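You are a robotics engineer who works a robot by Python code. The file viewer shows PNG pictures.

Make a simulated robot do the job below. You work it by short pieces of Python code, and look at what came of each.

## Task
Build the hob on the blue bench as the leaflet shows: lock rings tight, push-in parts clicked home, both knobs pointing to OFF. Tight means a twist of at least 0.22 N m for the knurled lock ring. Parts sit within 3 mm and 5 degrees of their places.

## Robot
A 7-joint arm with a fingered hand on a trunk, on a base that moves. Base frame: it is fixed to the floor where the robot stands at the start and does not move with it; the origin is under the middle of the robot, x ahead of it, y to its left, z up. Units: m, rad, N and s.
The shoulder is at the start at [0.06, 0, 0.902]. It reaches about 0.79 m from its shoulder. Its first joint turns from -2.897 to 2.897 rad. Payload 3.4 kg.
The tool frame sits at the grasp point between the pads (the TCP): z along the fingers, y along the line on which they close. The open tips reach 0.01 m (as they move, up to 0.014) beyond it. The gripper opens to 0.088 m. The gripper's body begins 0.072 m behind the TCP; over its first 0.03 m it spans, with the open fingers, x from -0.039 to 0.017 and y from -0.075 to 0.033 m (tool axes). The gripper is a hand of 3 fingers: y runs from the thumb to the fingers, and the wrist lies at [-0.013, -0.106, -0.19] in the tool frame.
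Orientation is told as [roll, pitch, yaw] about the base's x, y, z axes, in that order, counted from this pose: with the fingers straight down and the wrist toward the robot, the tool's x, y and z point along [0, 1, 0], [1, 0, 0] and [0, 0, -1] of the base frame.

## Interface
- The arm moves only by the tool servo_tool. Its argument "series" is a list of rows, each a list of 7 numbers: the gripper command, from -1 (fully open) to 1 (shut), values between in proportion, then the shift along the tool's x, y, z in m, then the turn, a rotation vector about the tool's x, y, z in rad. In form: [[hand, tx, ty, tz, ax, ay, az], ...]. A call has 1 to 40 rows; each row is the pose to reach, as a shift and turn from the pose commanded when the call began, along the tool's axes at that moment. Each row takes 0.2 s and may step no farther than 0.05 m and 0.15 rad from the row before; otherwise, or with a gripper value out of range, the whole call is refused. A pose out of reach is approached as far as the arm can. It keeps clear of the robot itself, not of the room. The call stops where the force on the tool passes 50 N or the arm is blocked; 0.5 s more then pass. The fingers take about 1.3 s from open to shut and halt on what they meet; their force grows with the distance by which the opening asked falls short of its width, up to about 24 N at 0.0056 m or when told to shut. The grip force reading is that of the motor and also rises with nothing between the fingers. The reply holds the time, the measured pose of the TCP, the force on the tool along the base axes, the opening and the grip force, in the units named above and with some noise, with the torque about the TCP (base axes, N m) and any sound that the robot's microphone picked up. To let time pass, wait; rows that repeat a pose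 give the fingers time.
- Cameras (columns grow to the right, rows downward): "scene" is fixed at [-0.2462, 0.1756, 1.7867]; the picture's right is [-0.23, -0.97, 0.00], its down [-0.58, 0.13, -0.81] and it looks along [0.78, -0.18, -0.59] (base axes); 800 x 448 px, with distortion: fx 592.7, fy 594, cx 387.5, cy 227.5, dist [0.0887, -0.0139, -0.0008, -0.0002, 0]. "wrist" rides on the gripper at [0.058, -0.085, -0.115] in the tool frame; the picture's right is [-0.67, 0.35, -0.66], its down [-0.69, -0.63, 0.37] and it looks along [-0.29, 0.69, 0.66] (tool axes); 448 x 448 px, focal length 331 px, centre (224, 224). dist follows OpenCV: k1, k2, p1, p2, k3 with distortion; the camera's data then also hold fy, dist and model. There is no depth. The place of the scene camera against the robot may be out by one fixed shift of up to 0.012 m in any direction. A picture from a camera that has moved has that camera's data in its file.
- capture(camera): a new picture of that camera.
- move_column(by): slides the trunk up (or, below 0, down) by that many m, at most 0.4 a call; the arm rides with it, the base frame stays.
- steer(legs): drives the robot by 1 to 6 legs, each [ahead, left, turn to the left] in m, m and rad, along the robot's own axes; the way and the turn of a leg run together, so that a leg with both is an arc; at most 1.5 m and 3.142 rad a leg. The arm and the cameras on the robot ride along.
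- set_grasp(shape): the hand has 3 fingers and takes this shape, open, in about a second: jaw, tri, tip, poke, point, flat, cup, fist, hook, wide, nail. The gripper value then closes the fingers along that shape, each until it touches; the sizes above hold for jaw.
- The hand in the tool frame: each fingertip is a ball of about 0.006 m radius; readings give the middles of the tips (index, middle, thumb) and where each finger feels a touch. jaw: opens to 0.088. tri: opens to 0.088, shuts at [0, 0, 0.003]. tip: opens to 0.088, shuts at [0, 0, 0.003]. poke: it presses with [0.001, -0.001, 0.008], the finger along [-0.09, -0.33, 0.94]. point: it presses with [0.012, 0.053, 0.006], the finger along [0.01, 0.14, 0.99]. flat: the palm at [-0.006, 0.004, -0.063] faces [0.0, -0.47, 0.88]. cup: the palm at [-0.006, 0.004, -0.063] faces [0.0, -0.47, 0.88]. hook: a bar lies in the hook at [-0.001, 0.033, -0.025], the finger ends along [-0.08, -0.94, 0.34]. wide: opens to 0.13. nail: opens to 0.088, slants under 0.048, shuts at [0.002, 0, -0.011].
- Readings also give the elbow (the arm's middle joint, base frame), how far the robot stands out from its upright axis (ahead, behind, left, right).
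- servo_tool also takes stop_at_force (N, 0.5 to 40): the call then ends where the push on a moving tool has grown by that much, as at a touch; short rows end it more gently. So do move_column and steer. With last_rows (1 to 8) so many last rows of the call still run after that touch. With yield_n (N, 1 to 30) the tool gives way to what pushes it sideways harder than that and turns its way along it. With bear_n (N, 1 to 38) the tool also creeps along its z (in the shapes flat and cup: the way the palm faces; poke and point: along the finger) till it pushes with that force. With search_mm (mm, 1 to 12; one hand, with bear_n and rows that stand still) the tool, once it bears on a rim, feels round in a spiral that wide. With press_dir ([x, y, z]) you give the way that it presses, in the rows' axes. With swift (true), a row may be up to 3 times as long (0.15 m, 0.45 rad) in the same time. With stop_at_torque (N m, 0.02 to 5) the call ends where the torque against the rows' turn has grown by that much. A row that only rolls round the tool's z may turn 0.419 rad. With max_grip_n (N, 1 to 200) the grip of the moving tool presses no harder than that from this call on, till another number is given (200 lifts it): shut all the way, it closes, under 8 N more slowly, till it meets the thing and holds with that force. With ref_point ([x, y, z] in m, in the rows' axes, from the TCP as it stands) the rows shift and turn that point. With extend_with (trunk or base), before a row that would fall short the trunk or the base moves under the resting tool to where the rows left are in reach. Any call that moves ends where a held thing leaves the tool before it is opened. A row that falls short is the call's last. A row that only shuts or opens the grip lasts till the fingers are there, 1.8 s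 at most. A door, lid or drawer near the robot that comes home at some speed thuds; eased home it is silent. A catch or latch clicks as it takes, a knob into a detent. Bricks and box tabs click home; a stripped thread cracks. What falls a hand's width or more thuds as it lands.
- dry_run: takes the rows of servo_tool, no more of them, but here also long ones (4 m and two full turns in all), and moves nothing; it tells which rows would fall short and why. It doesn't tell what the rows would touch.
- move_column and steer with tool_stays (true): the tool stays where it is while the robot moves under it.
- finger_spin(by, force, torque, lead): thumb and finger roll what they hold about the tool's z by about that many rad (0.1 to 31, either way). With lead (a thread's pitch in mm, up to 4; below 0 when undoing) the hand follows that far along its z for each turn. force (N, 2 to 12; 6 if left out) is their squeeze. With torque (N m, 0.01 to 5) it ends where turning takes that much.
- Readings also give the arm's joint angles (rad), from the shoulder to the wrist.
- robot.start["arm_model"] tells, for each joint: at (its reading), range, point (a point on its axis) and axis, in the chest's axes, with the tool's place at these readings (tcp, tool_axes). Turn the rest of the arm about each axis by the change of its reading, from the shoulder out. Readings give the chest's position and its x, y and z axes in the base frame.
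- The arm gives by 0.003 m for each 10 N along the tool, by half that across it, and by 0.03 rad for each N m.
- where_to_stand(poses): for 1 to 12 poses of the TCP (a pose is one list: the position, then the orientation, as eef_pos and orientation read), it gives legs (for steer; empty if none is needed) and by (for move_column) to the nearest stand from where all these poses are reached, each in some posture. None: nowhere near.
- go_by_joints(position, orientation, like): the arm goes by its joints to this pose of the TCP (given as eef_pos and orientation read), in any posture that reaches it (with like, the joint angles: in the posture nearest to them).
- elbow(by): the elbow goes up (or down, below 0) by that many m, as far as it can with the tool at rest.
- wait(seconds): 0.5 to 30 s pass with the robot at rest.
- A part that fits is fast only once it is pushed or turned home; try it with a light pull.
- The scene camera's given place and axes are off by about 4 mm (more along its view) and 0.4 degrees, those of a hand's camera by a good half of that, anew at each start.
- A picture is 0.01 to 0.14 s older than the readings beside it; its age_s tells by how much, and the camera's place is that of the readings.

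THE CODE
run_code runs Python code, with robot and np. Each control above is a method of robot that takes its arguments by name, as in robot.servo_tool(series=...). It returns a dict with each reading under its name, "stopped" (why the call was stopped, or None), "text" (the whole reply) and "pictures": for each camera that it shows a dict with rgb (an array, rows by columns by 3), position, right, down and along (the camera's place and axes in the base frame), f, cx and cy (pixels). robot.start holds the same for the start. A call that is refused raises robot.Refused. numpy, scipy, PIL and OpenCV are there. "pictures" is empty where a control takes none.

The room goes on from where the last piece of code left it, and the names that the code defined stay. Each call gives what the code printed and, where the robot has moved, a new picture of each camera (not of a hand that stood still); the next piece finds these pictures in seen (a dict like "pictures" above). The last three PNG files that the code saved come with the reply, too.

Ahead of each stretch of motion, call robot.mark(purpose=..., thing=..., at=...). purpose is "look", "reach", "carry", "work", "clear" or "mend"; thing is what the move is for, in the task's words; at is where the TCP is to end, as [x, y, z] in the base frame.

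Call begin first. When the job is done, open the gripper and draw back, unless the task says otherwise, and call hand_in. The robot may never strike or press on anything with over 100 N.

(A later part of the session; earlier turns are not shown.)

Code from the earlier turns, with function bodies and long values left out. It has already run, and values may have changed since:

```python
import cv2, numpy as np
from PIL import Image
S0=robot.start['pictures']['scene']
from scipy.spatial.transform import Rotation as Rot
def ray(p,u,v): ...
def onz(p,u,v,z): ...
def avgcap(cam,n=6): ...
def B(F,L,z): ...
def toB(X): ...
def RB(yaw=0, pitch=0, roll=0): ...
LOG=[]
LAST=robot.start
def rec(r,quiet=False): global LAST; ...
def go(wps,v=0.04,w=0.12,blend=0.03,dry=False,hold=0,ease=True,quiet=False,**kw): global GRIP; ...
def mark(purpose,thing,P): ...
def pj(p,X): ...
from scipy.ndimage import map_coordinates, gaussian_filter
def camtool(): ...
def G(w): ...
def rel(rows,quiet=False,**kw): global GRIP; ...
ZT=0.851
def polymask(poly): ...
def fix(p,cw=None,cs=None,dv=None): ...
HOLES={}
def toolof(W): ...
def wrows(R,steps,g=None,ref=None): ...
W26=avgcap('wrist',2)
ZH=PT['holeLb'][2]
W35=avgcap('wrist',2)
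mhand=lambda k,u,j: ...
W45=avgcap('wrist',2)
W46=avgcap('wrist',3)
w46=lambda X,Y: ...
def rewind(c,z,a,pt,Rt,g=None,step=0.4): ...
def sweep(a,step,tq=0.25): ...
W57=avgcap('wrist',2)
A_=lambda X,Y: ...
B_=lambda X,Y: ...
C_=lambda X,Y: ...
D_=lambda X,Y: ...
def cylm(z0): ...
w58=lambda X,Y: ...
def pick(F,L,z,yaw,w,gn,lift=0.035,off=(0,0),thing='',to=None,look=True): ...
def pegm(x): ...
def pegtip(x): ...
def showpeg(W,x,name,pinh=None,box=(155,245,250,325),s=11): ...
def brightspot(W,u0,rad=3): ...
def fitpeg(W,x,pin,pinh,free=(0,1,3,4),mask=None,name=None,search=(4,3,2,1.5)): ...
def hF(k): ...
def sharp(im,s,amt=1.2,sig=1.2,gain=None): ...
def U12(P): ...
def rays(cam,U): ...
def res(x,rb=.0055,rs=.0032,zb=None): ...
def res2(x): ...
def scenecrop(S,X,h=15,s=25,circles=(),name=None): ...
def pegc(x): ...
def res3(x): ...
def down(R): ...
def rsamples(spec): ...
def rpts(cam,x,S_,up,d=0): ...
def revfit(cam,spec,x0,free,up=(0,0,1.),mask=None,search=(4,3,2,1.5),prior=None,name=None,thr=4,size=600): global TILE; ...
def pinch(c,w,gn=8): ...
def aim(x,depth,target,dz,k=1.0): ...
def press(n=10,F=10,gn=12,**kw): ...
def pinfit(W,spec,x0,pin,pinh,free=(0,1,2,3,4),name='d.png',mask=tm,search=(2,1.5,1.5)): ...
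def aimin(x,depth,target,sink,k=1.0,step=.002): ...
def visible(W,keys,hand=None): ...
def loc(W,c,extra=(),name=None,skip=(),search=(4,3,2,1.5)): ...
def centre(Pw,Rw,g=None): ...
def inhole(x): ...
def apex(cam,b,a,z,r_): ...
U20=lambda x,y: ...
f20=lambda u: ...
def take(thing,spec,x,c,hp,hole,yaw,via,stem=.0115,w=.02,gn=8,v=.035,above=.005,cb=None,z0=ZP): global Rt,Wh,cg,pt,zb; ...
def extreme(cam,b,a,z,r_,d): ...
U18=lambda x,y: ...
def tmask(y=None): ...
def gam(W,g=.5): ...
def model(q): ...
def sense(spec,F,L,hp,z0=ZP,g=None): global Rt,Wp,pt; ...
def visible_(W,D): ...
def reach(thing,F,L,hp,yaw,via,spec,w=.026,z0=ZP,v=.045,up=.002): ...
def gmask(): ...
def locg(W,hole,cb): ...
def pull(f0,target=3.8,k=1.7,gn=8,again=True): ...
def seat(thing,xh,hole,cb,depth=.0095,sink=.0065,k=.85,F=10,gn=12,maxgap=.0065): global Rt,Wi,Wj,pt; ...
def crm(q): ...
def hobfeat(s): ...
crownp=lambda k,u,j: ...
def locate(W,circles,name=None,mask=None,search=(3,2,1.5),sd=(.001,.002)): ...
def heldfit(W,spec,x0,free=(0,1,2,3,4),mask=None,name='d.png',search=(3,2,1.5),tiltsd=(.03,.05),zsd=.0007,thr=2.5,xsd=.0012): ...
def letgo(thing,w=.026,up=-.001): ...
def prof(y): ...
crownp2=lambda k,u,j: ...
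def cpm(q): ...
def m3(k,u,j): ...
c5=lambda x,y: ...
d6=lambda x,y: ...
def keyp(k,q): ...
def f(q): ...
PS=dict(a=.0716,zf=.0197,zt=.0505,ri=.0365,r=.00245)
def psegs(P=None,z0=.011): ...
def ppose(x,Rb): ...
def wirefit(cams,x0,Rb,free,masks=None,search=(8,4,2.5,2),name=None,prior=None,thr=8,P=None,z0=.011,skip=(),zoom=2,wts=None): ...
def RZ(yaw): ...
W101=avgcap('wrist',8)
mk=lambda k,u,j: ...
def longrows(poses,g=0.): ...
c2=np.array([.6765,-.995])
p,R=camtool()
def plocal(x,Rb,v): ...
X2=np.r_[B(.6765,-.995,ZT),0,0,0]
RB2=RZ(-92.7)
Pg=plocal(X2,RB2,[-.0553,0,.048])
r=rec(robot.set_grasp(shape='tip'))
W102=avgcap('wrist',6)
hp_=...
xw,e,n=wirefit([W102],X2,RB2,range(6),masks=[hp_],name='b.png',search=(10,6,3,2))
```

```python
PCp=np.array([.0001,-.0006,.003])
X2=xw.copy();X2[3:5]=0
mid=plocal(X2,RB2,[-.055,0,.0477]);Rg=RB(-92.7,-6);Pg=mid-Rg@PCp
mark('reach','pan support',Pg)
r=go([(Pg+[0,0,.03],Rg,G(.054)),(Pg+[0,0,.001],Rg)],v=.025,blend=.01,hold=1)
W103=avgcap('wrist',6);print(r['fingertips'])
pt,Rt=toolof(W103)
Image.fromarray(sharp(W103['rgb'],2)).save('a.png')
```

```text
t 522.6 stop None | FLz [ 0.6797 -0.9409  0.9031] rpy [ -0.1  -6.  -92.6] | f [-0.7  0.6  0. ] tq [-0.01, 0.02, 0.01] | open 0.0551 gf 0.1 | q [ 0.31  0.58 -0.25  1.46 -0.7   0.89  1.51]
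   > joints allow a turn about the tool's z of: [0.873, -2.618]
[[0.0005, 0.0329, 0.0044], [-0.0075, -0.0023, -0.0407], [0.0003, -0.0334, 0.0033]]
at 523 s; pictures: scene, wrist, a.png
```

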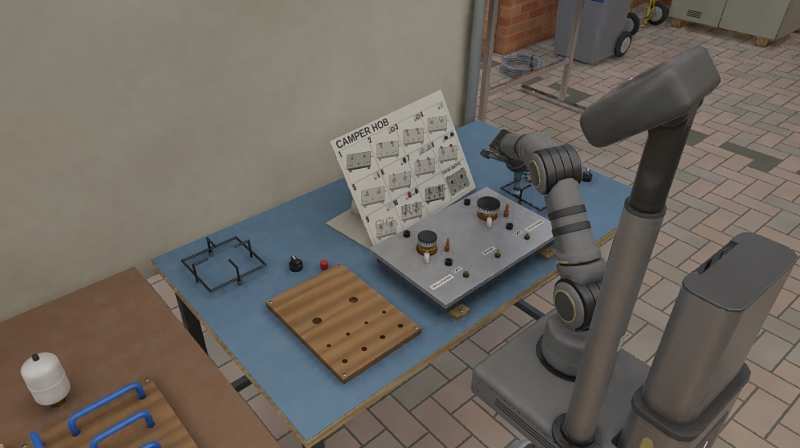

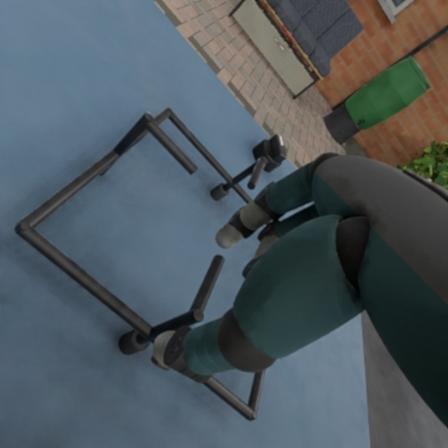

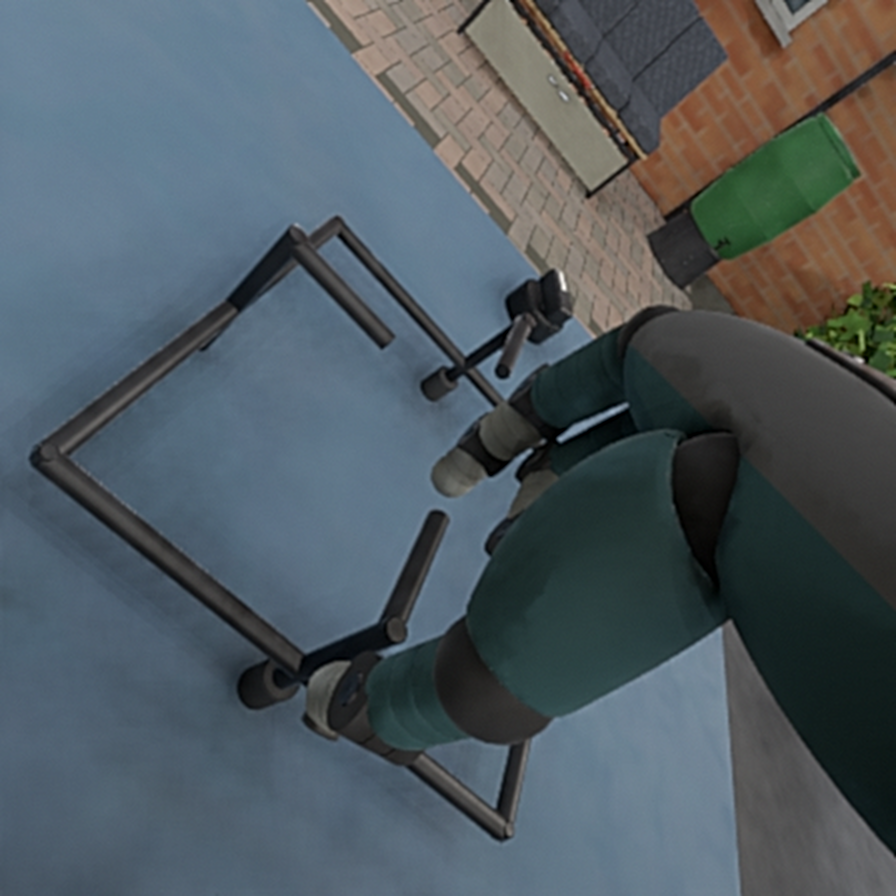

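```python
hp2=polymask([(148,360),(152,328),(185,320),(228,305),(240,262),(212,245),(215,222),(262,185),(305,160),(448,150),(448,448),(360,315),(275,375),(200,385),(165,375)])
xw,e,n=wirefit([W103],X2,RB2,range(6),masks=[hp2],name='b.png',search=(6,3,2));print(toB(xw[:3]),np.degrees(toB(xw[3:6])),e,n)
def intool(x,Rb,v): return (Rt.T@(plocal(x,Rb,v)-pt)*1000).round(2)
print('end',intool(xw,RB2,[-.036,0,.0505]),'post',intool(xw,RB2,[-.0716,0,.0455]))
# joint two-view fit of the shape
from itertools import product
for key in ['a','zf','zt']:
    for dv in (-.0005,.0005):
        P=dict(PS);P[key]+=dv
        xx,e,n=wirefit([W103],xw,RB2,range(6),masks=[hp2],search=(2,),P=P);print(key,dv,e,intool(xx,RB2,[-.036,0,P['zt']]))
cam=fix(W103);im=sharp(W103['rgb'][210:360,140:270],7,gain=(0,170))
def dot(X,col,rad=2):
    u=pj(cam,X)[0];cv2.circle(im,(int((u[0]-140+.5)*7),int((u[1]-210+.5)*7)),rad,col,-1)
for a in np.linspace(0,6.28,24):
    dot(plocal(xw,RB2,[-.036,.00245*np.cos(a),.0505+.00245*np.sin(a)]),(0,255,0));dot(plocal(xw,RB2,[-.0716+.00245*np.cos(a),.00245*np.sin(a),.053]),(0,255,0))
for k in (0,2):
    c=pt+Rt@np.array(LAST['fingertips'][k]);v=c-cam['position'];v/=np.linalg.norm(v);e1=np.cross(v,[0,0,1]);e1/=np.linalg.norm(e1);e2=np.cross(v,e1)
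    for a in np.linspace(0,6.28,40): dot(c+.006*(np.cos(a)*e1+np.sin(a)*e2),(255,0,0))
Image.fromarray(im).save('a.png')
```

```text
[ 0.6776 -0.9953  0.8522] [-0.0168 -0.1078  0.0846] 0.11 [115]
end [-0.6  17.66  2.67] post [ -0.51 -18.27   3.96]
a -0.0005 0.11 [-0.13 16.79  1.77]
a 0.0005 0.15 [-1.06 18.58  3.63]
zf -0.0005 0.14 [-0.47 17.85  2.5 ]
zf 0.0005 0.18 [-0.71 17.5   2.89]
zt -0.0005 0.19 [-0.74 17.48  2.92]
zt 0.0005 0.12 [-0.49 17.85  2.5 ]
at 523 s; pictures: b.png, a.png
```

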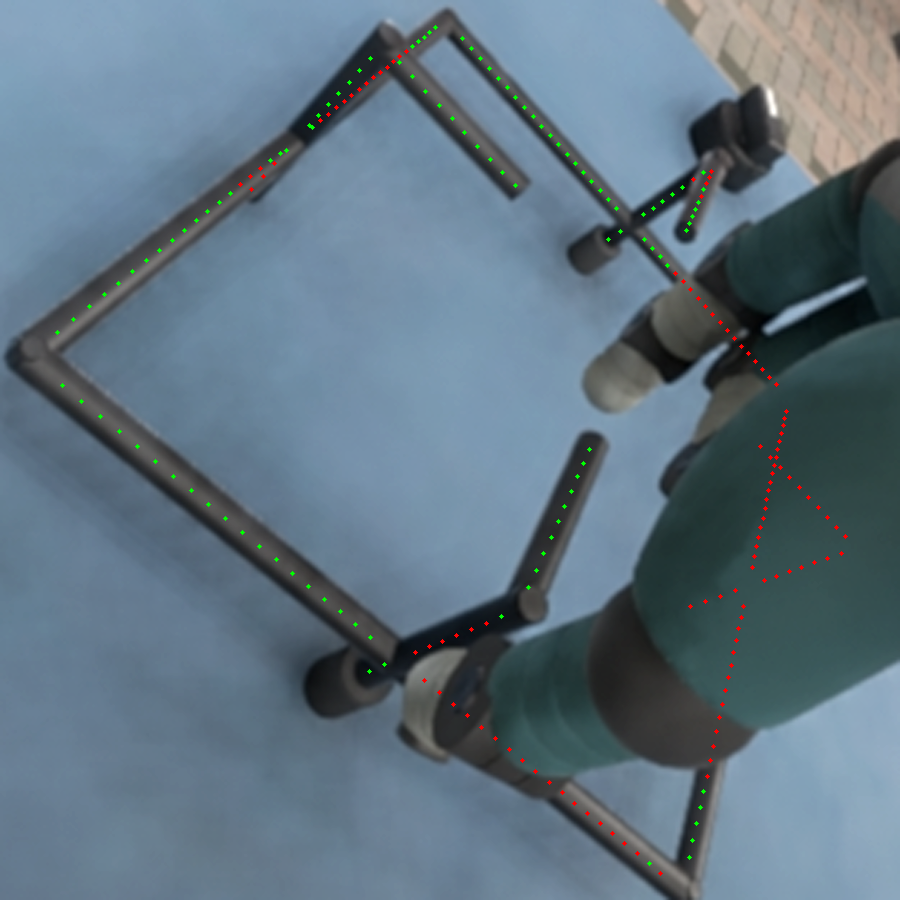

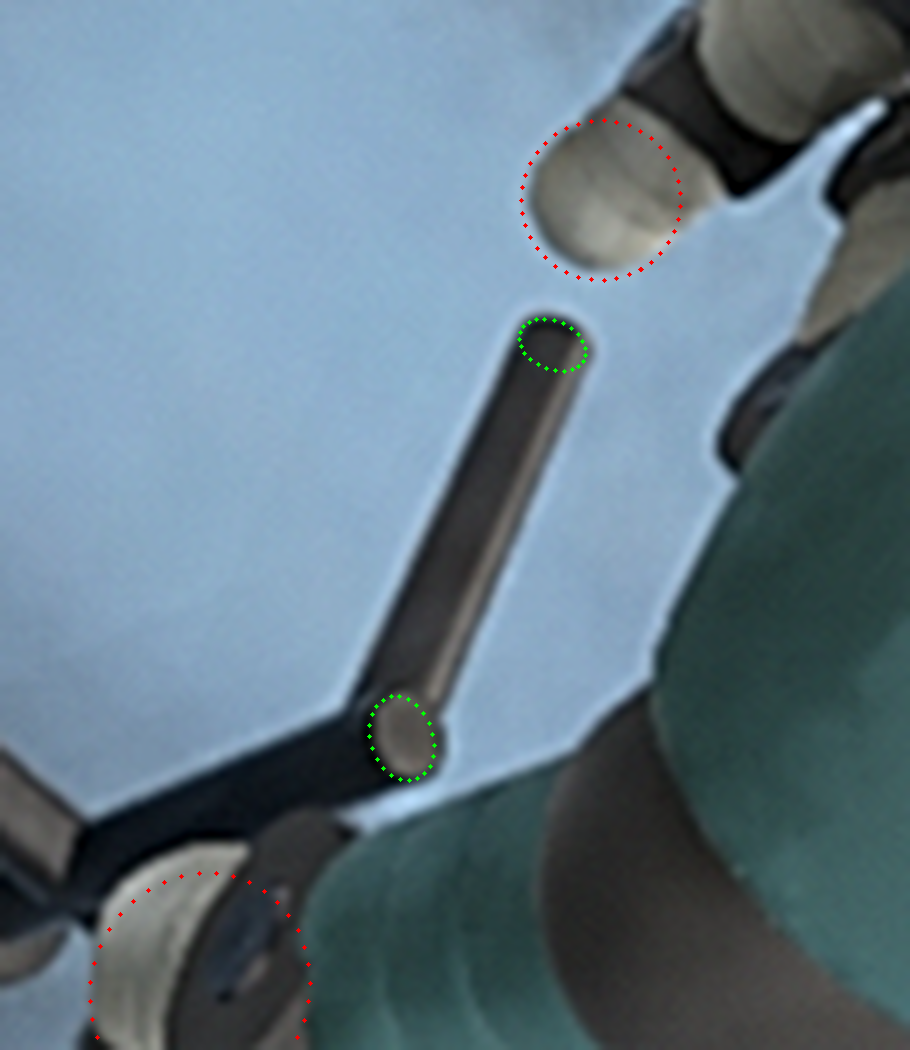

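```python
c=[-.0008,-.0009,0.]
r=pinch(c,.046,gn=12);print(r['touch'])
W104=avgcap('wrist',6);pt,Rt=toolof(W104)
hp3=polymask([(160,345),(165,310),(200,300),(235,290),(240,262),(205,255),(208,228),(262,185),(305,160),(448,150),(448,448),(360,315),(290,360),(215,370),(175,360)])
xg,e,n=wirefit([W104],xw,RB2,range(6),masks=[hp3],name='b.png',search=(6,3,2));print(toB(xg[:3]),np.degrees(toB(xg[3:6])),e,n)
print('end',intool(xg,RB2,[-.036,0,.0505]),'post',intool(xg,RB2,[-.0716,0,.0455]))
```

```text
t 524.5 stop None | FLz [ 0.6798 -0.9409  0.9015] rpy [ -0.1  -5.9 -92.6] | f [ 0.5 -0.8 -0.7] tq [0.03, 0.02, 0.02] | open 0.0328 gf 12.1 | q [ 0.31  0.57 -0.25  1.46 -0.7   0.89  1.51]
   > mean force: [0.51, -0.31, -0.01]
   > touch: [[-0.0001, 0.0196, 0.0035], -, [-0.0002, -0.021, 0.004]]
   > joints allow a turn about the tool's z of: [0.873, -2.618]
[[0.0008, 0.0228, 0.0031], [-0.0065, -0.0029, -0.0457], [0.0005, -0.0234, 0.0019]]
[[-0.0001, 0.0196, 0.0035], None, [-0.0002, -0.021, 0.004]]
[ 0.6775 -0.9945  0.8516] [-0.0243 -0.2378  0.0898] 0.1 [119]
end [ 0.01 18.17  2.24] post [  0.01 -17.76   3.56]
at 525 s; pictures: scene, wrist, b.png
```

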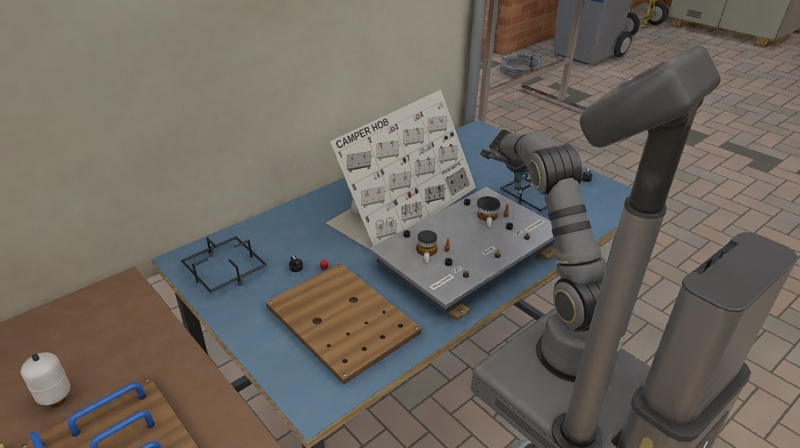

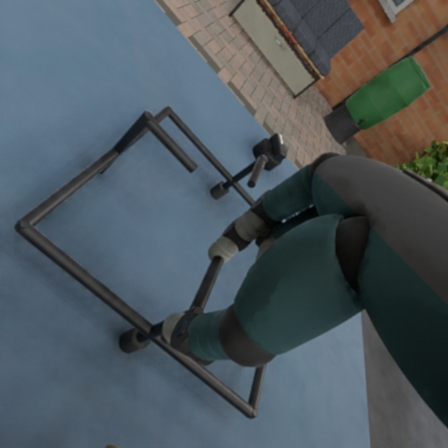

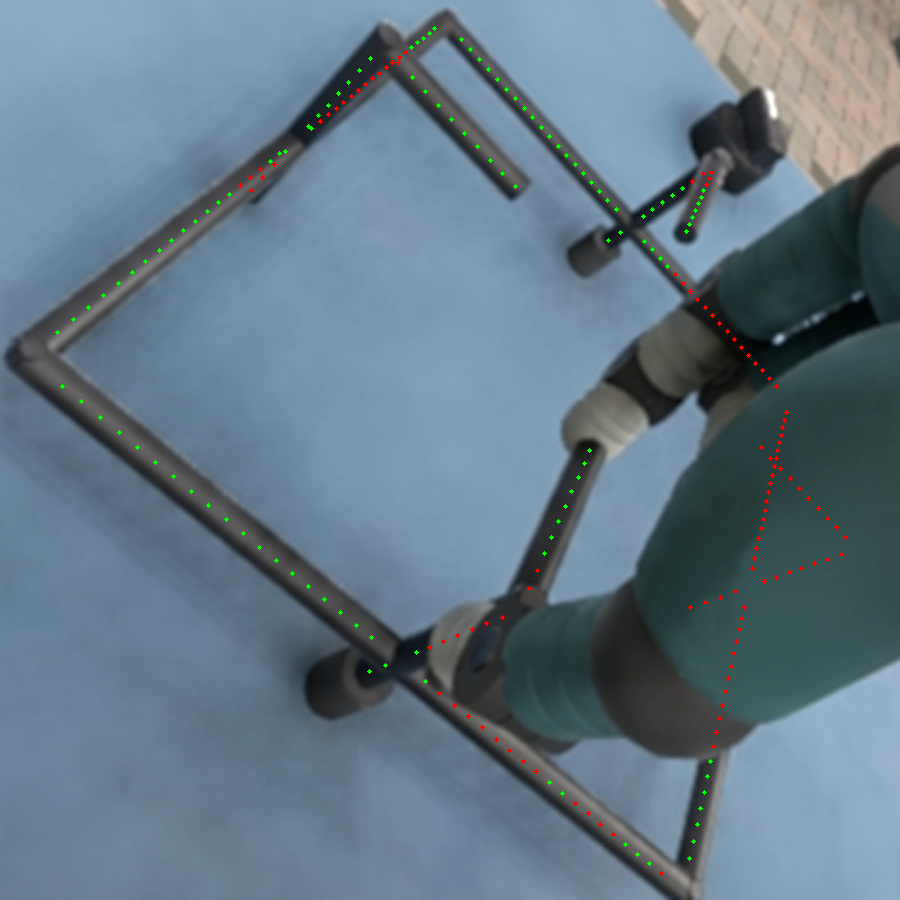

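```python
mark('carry','pan support',B(.595,-.7485,.962))
r=rel(wrows(Rt,[(0,0,z) for z in (.002,.005,.009,.014,.02,.026,.03)]),stop_at_force=7,max_grip_n=12)
W105=avgcap('wrist',6);pt,Rt=toolof(W105);print(r['fingertips'])
x0=xg.copy();x0[2]+=.029
xh,e,n=wirefit([W105],x0,RB2,range(6),masks=[hp3],name='b.png',search=(16,10,6,3,2),z0=.001);print(toB(xh[:3]),np.degrees(toB(xh[3:6])),e,n)
print('end',intool(xh,RB2,[-.036,0,.0505]),'post',intool(xh,RB2,[-.0716,0,.0455]))
```

```text
t 526.4 stop None | FLz [ 0.6782 -0.9407  0.9326] rpy [ -0.1  -5.8 -92.5] | f [ 0.1  0.2 -2.2] tq [0.1, 0.03, -0.01] | open 0.0324 gf 12.3 | q [ 0.32  0.53 -0.24  1.42 -0.68  0.95  1.44]
   > touch: [[0.0001, 0.0185, 0.0031], -, [0.0004, -0.0215, 0.0027]]
   > joints allow a turn about the tool's z of: [0.873, -2.443]
[[0.0003, 0.0207, 0.003], [-0.0075, -0.0016, -0.0506], [0.0001, -0.0243, 0.0021]]
[ 0.6763 -0.9951  0.8794] [ 1.785  -0.1942  0.5601] 0.1 [118]
end [-0.1  18.04  3.27] post [ -0.32 -17.91   3.49]
at 526 s; pictures: scene, wrist, b.png
```

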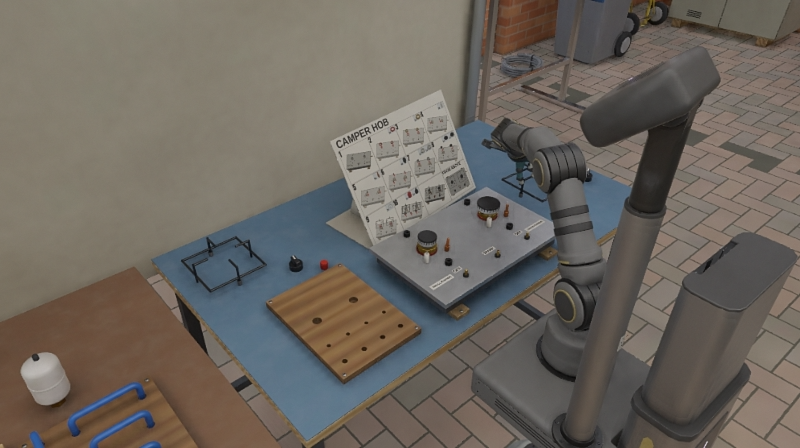

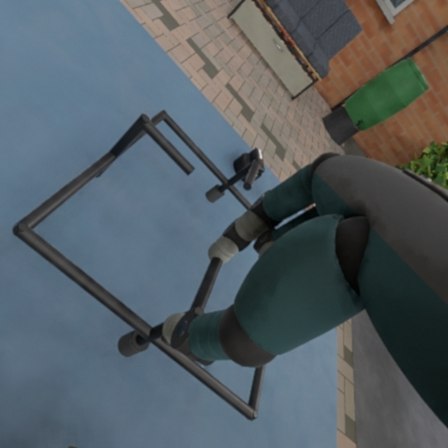

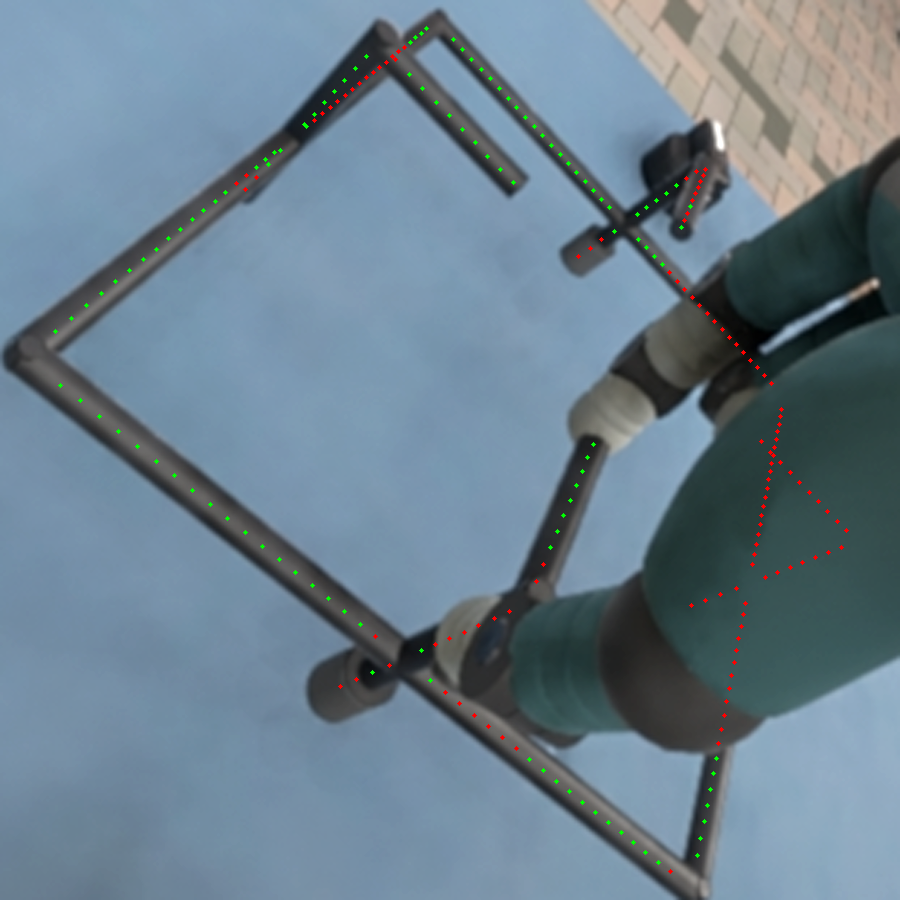

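```python
a=sharp(W101['rgb'][0:115,85:200],8,gain=(20,200));b=sharp(W101['rgb'][85:200,180:295],8,gain=(20,200))
Image.fromarray(np.hstack([a,b])).save('a.png')
# find the stored views closest to panels 9, 10, finished, from above
Sf=fix(S0)
pl0=B(.774,-.475,.853);pl1=B(.814,-.892,.853);plt=B(.92,-.461,1.11)
nrm=np.cross(pl1-pl0,plt-pl0);nrm/=np.linalg.norm(nrm)
def onleaf(u,v):
    r=ray(Sf,u,v);o=Sf['position'];return o+r*((pl0-o)@nrm)/(r@nrm)
pan={'9':onleaf(386,228),'10':onleaf(411,210),'fin':onleaf(435,193),'above':onleaf(457,180)}
for k,X in pan.items():
    L_=[]
    for i in range(0,106):
        W=globals().get('W%d'%i)
        if W is None: continue
        u=pj(W,X)[0];d=(X-W['position'])@np.array(W['along'])
        if d>0 and 40<u[0]<410 and 40<u[1]<410 and not mhand(0,u,0): L_.append((round(float(np.linalg.norm(X-W['position'])),3),i,u.round()))
    print(k,sorted(L_,key=lambda t:t[0])[:6])
```

```text
9 [(0.271, 26, array([307.,  69.])), (0.273, 25, array([294.,  79.])), (0.275, 35, array([206., 126.])), (0.277, 24, array([291.,  84.])), (0.289, 42, array([329., 328.])), (0.291, 41, array([331., 337.]))]
10 [(0.277, 45, array([140., 218.])), (0.303, 91, array([148.,  51.])), (0.304, 92, array([149.,  51.])), (0.306, 100, array([143.,  61.])), (0.306, 101, array([143.,  61.])), (0.308, 39, array([361., 383.]))]
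fin [(0.289, 57, array([218.,  96.])), (0.305, 16, array([223.,  84.])), (0.306, 17, array([225.,  82.])), (0.309, 91, array([239., 138.])), (0.309, 92, array([240., 138.])), (0.311, 100, array([235., 145.]))]
above [(0.316, 46, array([145., 141.])), (0.331, 57, array([294., 161.])), (0.337, 16, array([313., 130.])), (0.339, 17, array([315., 128.])), (0.345, 15, array([301., 141.])), (0.363, 67, array([405., 401.]))]
at 526 s; pictures: a.png
```

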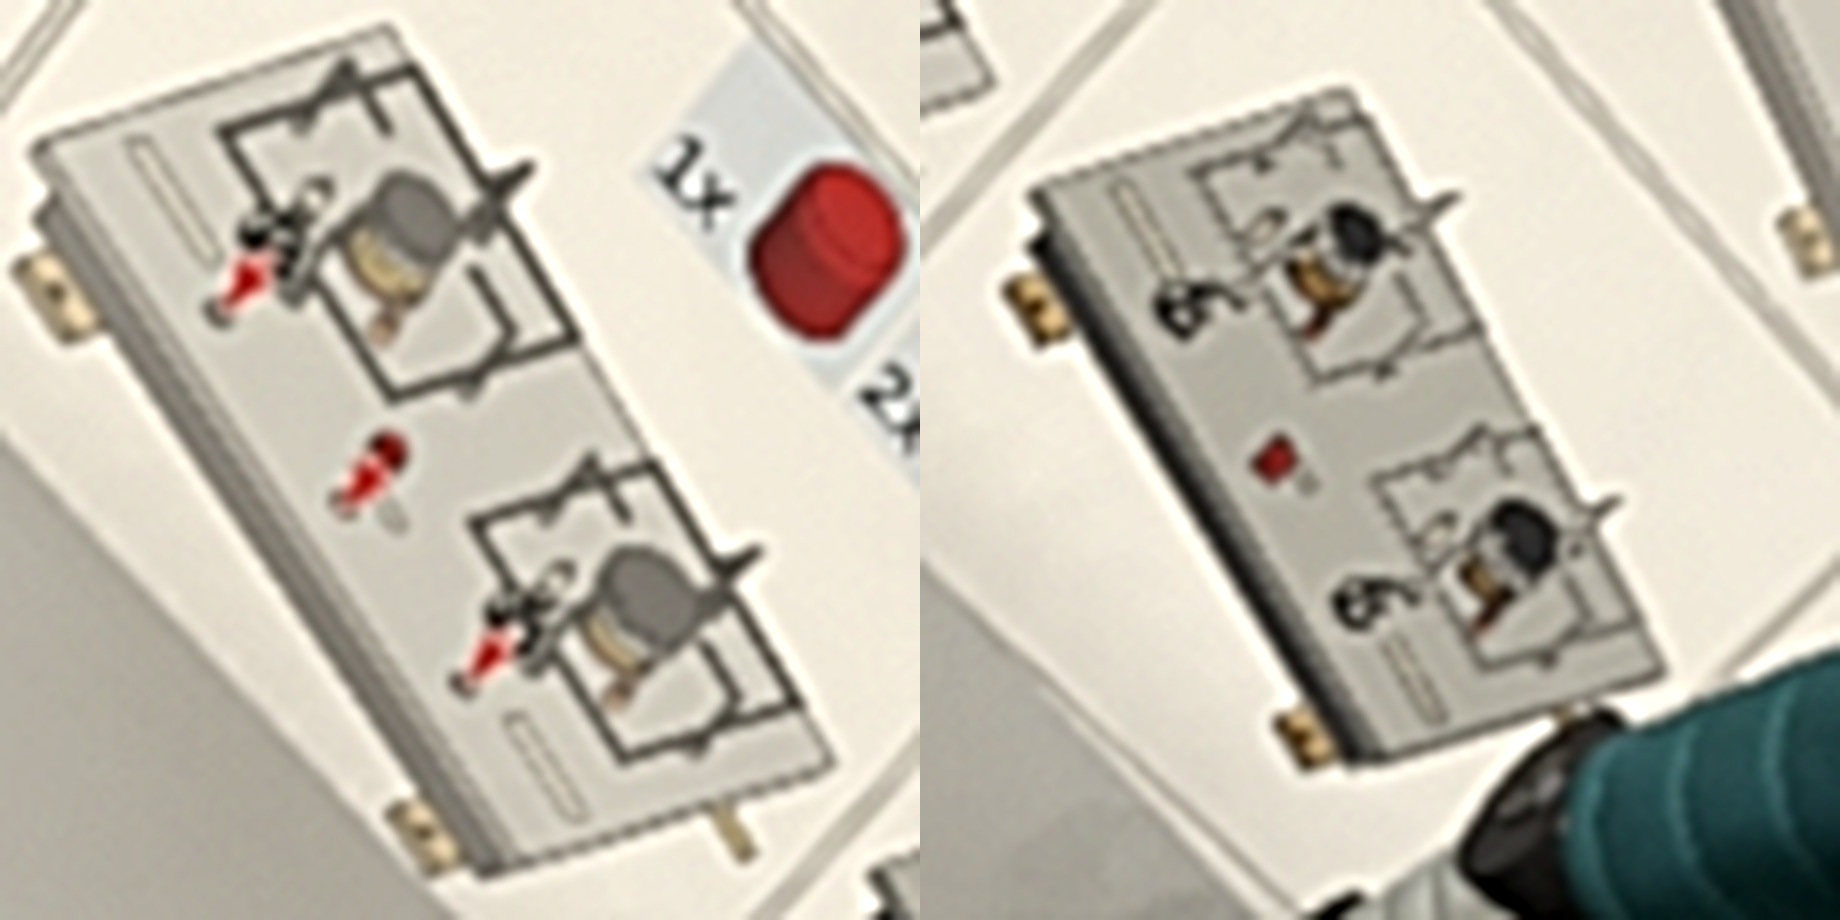

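```python
eu=(pl1-pl0)/np.linalg.norm(pl1-pl0);ev=np.cross(nrm,eu);ev*=np.sign(ev[2])
def rect(W,X,w=.055,h=.05,res=.00012):
    a=np.arange(-w,w,res);b=np.arange(h,-h,-res);A,Bb=np.meshgrid(a,b);P=X+A[...,None]*eu+Bb[...,None]*ev
    U=pj(fix(W),P.reshape(-1,3)).reshape(*A.shape,2).astype(np.float32)
    im=W['rgb'].astype(np.float32);im=im+1.0*(im-gaussian_filter(im,(1,1,0)))
    return np.clip(cv2.remap(im,U[...,0],U[...,1],cv2.INTER_LANCZOS4)*1.25,0,255).astype(np.uint8)
Image.fromarray(np.hstack([rect(W26,pan['9']),rect(W35,pan['9'])])).save('a.png')
Image.fromarray(np.hstack([rect(W45,pan['10']),rect(W101,pan['10'])])).save('b.png')
Image.fromarray(np.hstack([rect(W57,pan['fin']),rect(W46,pan['above'])])).save('c.png')
```

```text
at 526 s; pictures: a.png, b.png, c.png
```

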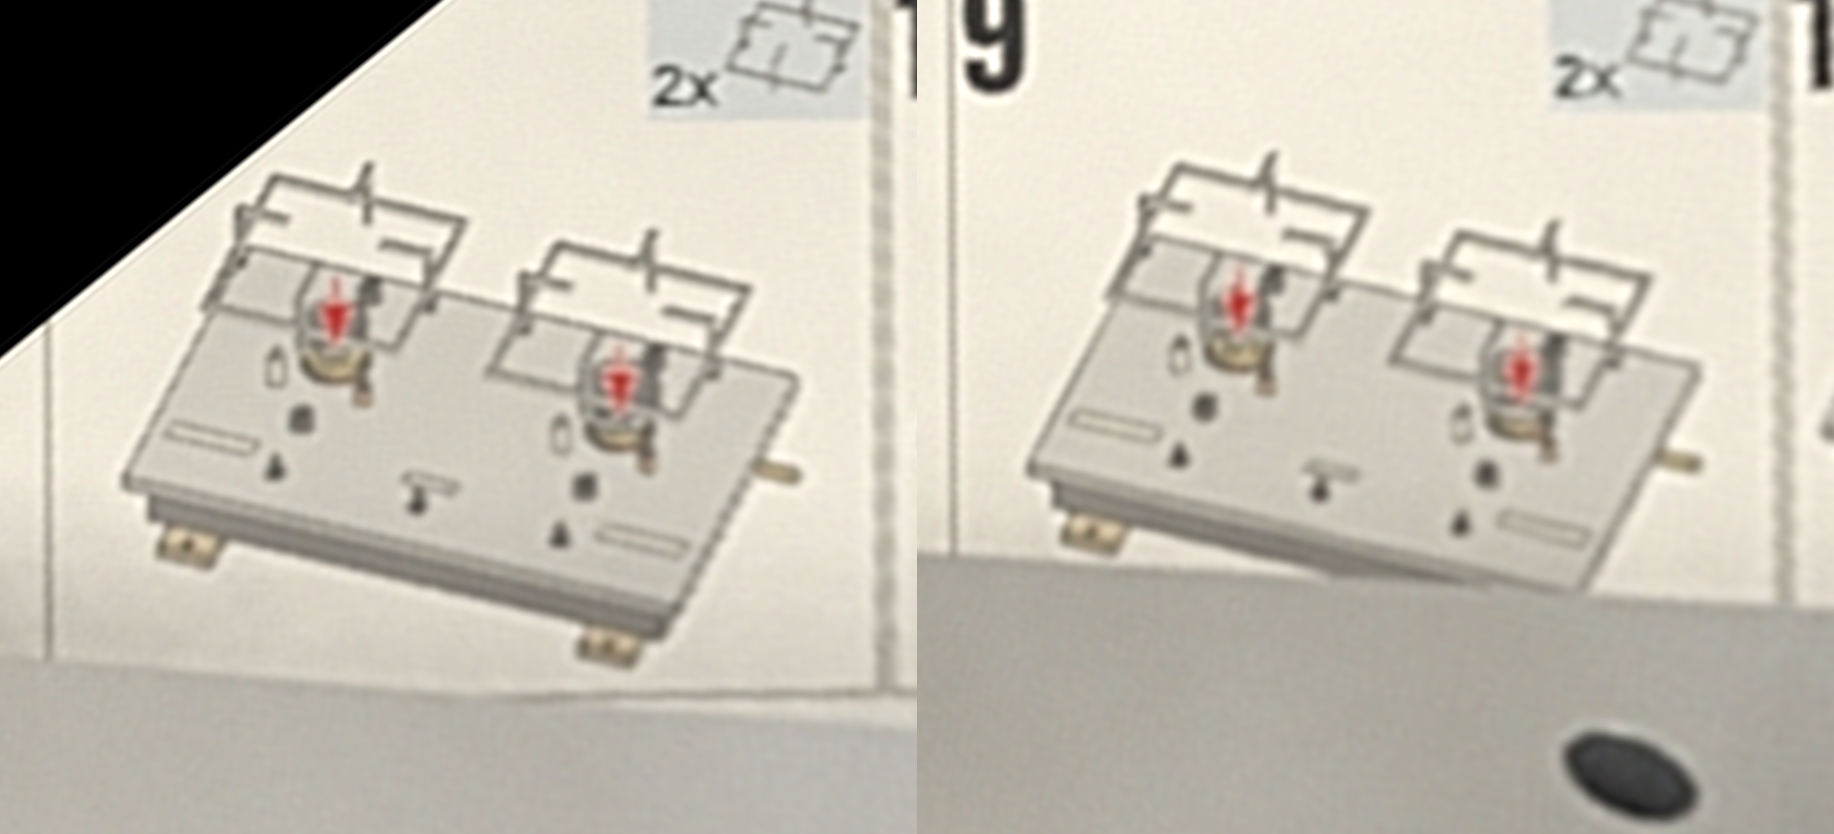

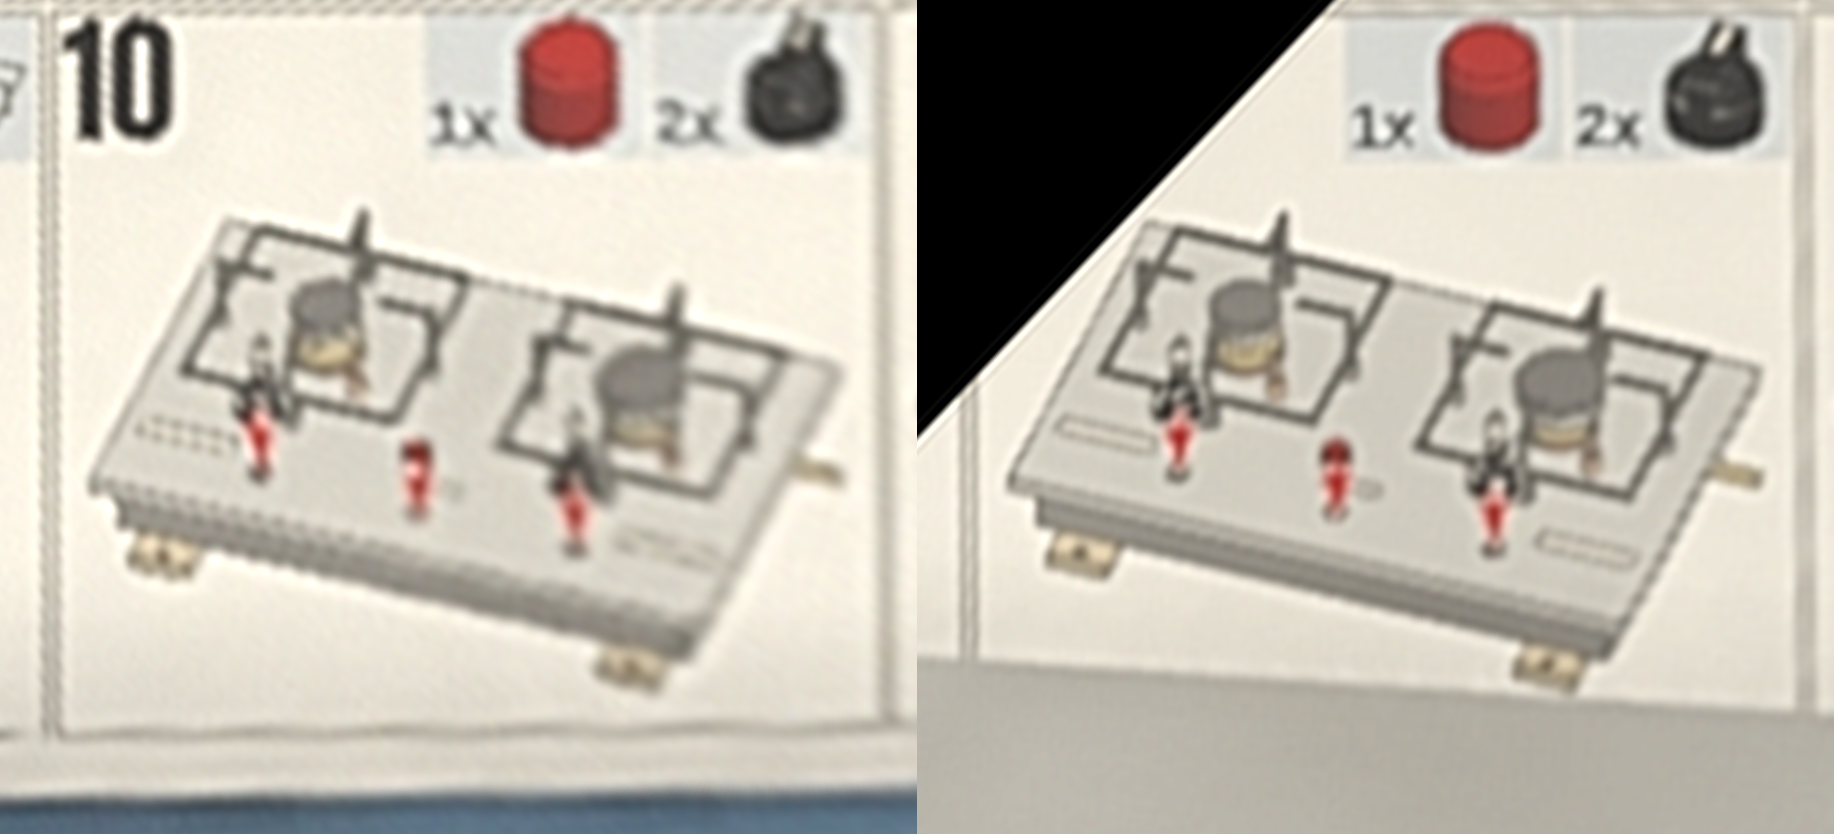

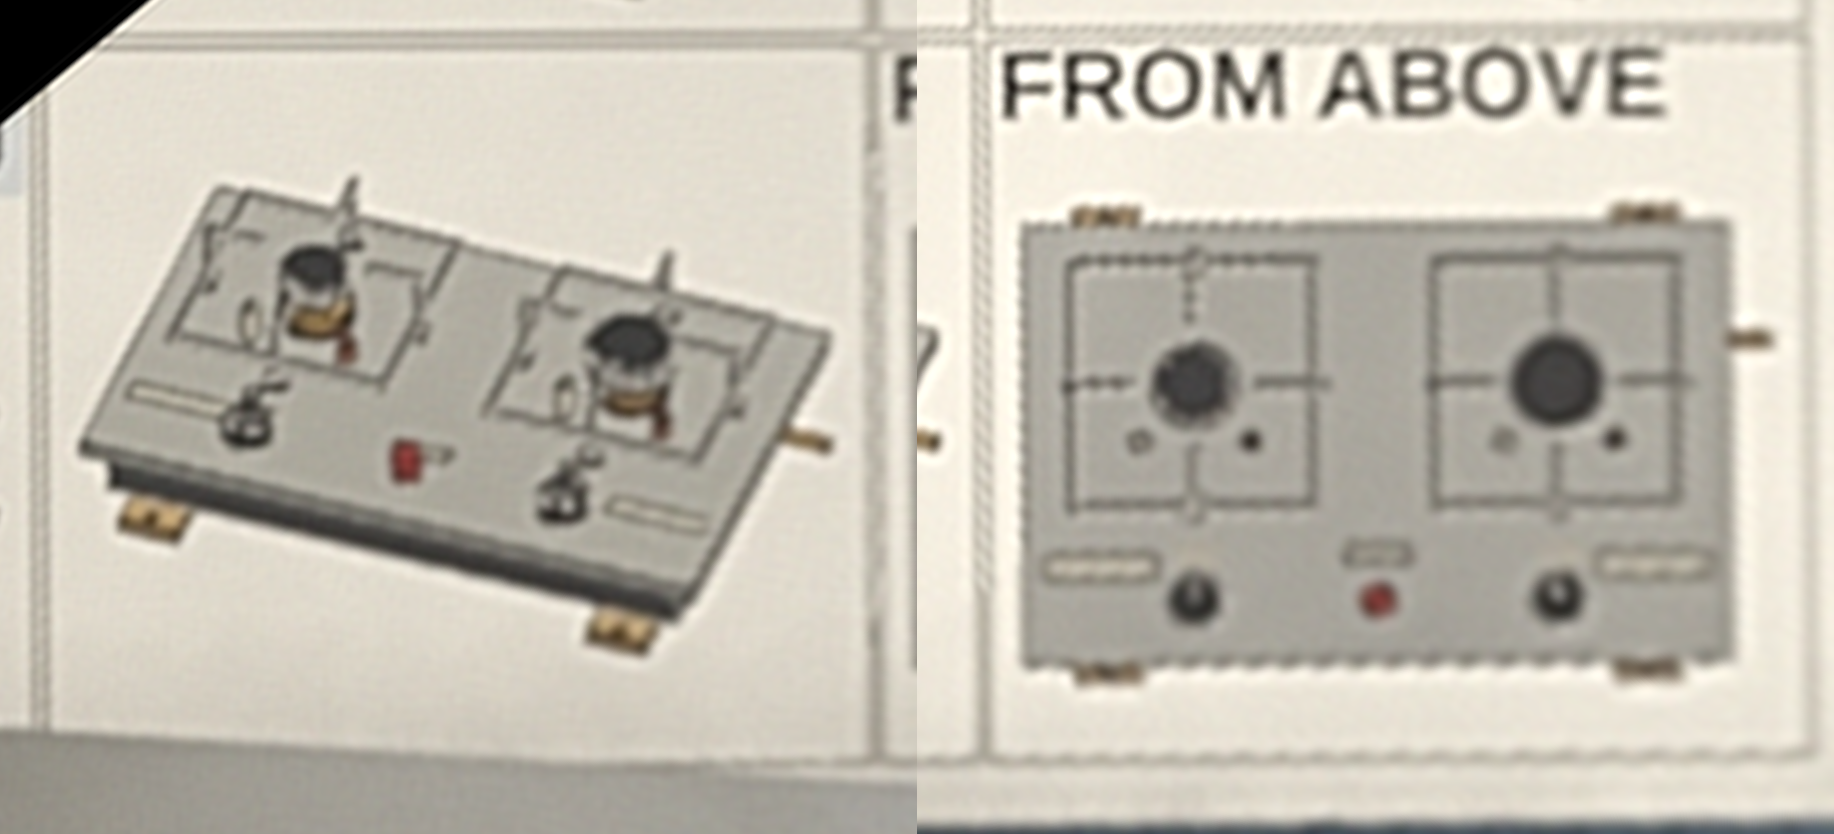

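```python
def heldT(x,Rb): return Rt.T@(x[:3]-pt),Rt.T@ppose(x,Rb)
hT,hR=heldT(xh,RB2)
def handfor(O,Rs): 
    Rw=Rs@hR.T;return O-Rw@hT,Rw
print(hF('Rf'),hF('Rb'),hF('Lf'),hF('Lb'))
cRh=(HOLES['Rf'][0]+HOLES['Rb'][0])/2
Rs=RZ(-90)
P1,R1=handfor(cRh+[0,0,.075],Rs);P2,_=handfor(cRh+[0,0,.022],Rs);P3,_=handfor(cRh,Rs)
print(toB(P1),toB(P2),toB(P3))
print(robot.dry_run(series=longrows([(P1,R1),(P3,R1)],1))['text'])
mark('carry','pan support',P3)
p,R=camtool()
r=go([(np.r_[p[:2],P1[2]],R),(P1,R1),(P2,R1)],v=.028,blend=.03,hold=1,stop_at_force=None) if False else go([(np.r_[p[:2],P1[2]],R),(P1,R1),(P2,R1)],v=.028,blend=.022,hold=1)
W106=avgcap('wrist',6);pt,Rt=toolof(W106);print(r['fingertips'])
Image.fromarray(sharp(W106['rgb'],2)).save('a.png')
```

```text
[ 0.5777 -0.7485  0.9102] [ 0.7215 -0.7485  0.9102] [ 0.5778 -0.5323  0.9102] [ 0.7216 -0.5323  0.9102]
[ 0.6498 -0.6941  1.0366] [ 0.6498 -0.6941  0.9836] [ 0.6498 -0.6941  0.9616]
every row is in reach
fingertips at the last pose, as now bent (base frame): [[0.907, -0.331, 0.962], [0.888, -0.308, 1.011], [0.887, -0.291, 0.957]]
t 530.0 stop stopped in row 17: the held thing left the tool; the commanded pose is now the measured one | FLz [ 0.6521 -0.694   1.0189] rpy [  0.1  -8.2 -90.7] | f [ 0.2 -0.1 -0.5] tq [-0.02, -0.02, -0.02] | open 0.0072 gf 0.2 | q [-0.14  0.12 -0.05  1.7  -0.78  1.46  1.82]
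   > joints allow a turn about the tool's z of: [1.047, -3.491]
   > stopped in row 17: the held thing left the tool; the commanded pose is now the measured one
[[0.0017, 0.009, 0.0043], [-0.0068, -0.0029, -0.0396], [-0.0005, -0.0121, 0.0018]]
at 530 s; pictures: scene, wrist, a.png
```

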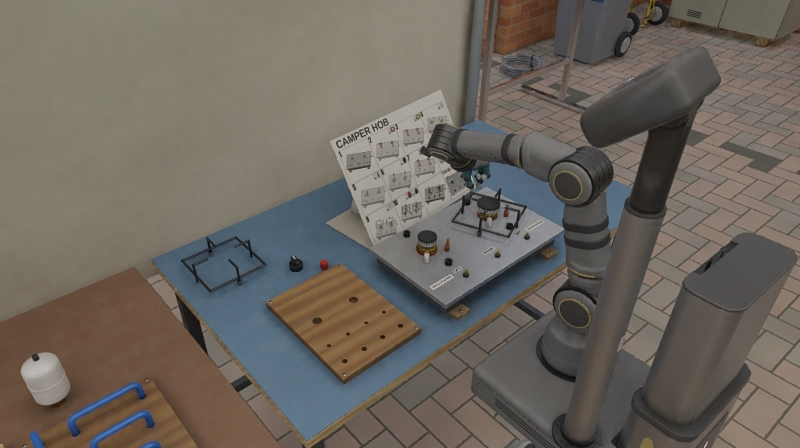

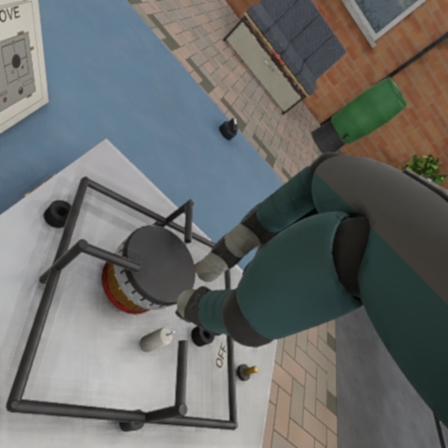

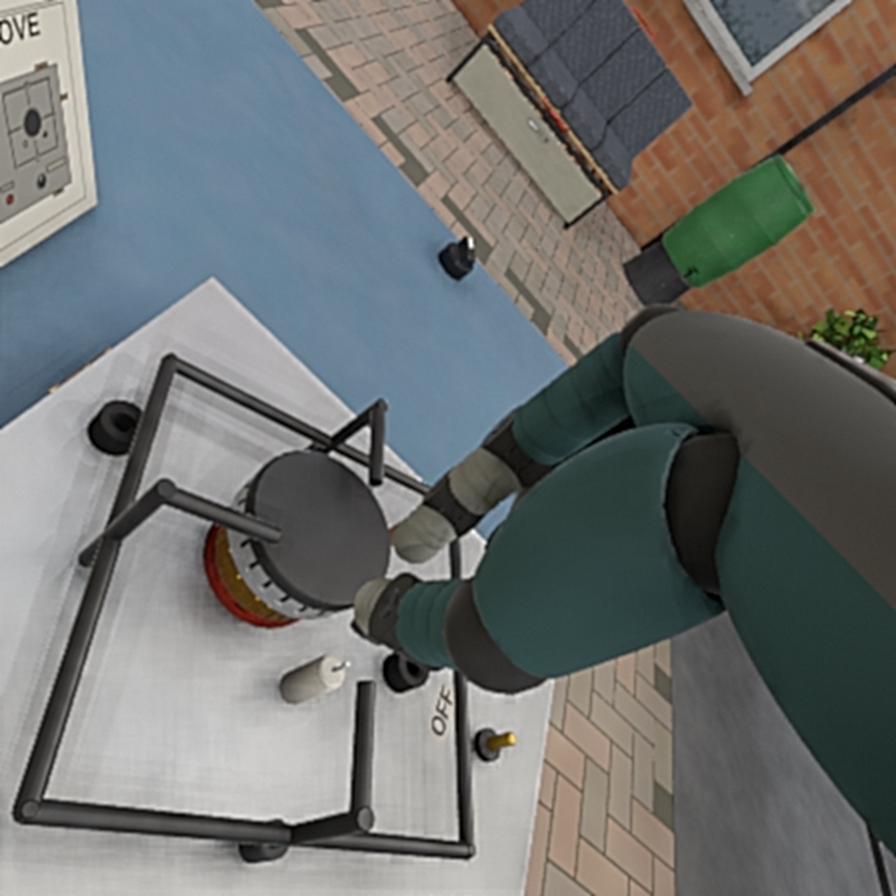

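```python
print(r['text'])
hp4=polymask([(172,315),(175,288),(195,283),(192,262),(255,205),(305,160),(448,150),(448,448),(360,305),(270,350),(215,340),(180,325)])
cam=fix(W106)
K={'c1':onz(cam,15,405,ZH+.0197),'c2':onz(cam,85,181,ZH+.0197),'c3':onz(cam,234,425,ZH+.0197)}
for k,v in K.items(): print(k,toB(v))
c0=(K['c2']+K['c3'])/2;d=toB(K['c2']-K['c1']);yw=np.degrees(np.arctan2(d[1],d[0]));print(toB(c0),yw)
RBd=RZ(yw);x0=np.r_[c0[:2],ZH,0,0,0]
xd,e,n=wirefit([W106],x0,RBd,range(6),masks=[hp4],name='b.png',search=(10,6,3,2));print(toB(xd[:3]),np.degrees(toB(xd[3:6])),e,n)
S106=avgcap('scene',8)
Image.fromarray(sharp(S106['rgb'][170:260,440:560],9,gain=(0,200))).save('c.png')
Image.fromarray(sharp(W106['rgb'][200:380,85:265],5,gain=(0,220))).save('a.png')
```

```text
clock: 530.0
eef_pos: [0.8992, -0.3137, 1.0189]
orientation: [0.001, -0.143, -1.102]
force: [0.2, 0.0, -0.5]
wrist_torque: [-0.02, -0.02, -0.02]
opening: 0.0072
finger_force: 0.2
shape: tip
fingertips: [[0.0017, 0.009, 0.0043], [-0.0068, -0.0029, -0.0396], [-0.0005, -0.0121, 0.0018]]
joint angles: [-0.141, 0.124, -0.051, 1.7, -0.782, 1.459, 1.819]
elbow: [0.5672, -0.3645, 1.2378]
joints allow a turn about the tool's z of: [1.047, -3.491]
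trunk travel left (down, up): [-0.456, 0.134]
robot x, y, heading: [0.4579, -0.434, 0.476]
stands out: [0.523, 0.277, 0.267, 0.279]
chest position: [0.4581, -0.4334, 0.9818]
chest axes: [[0.8885, 0.4589, 0.0006], [-0.4589, 0.8885, -0.0005], [-0.0008, 0.0002, 1.0]]
stopped in row 17: the held thing left the tool; the commanded pose is now the measured one
c1 [ 0.6715 -0.6408  0.9299]
c2 [ 0.7266 -0.7745  0.9299]
c3 [ 0.5371 -0.6957  0.9299]
[ 0.6319 -0.7351  0.9299] -67.5814341450716
[ 0.6338 -0.7331  0.9125] [ 0.123  -0.0983 -0.17  ] 0.1 [159]
at 530 s; pictures: b.png, c.png, a.png
```

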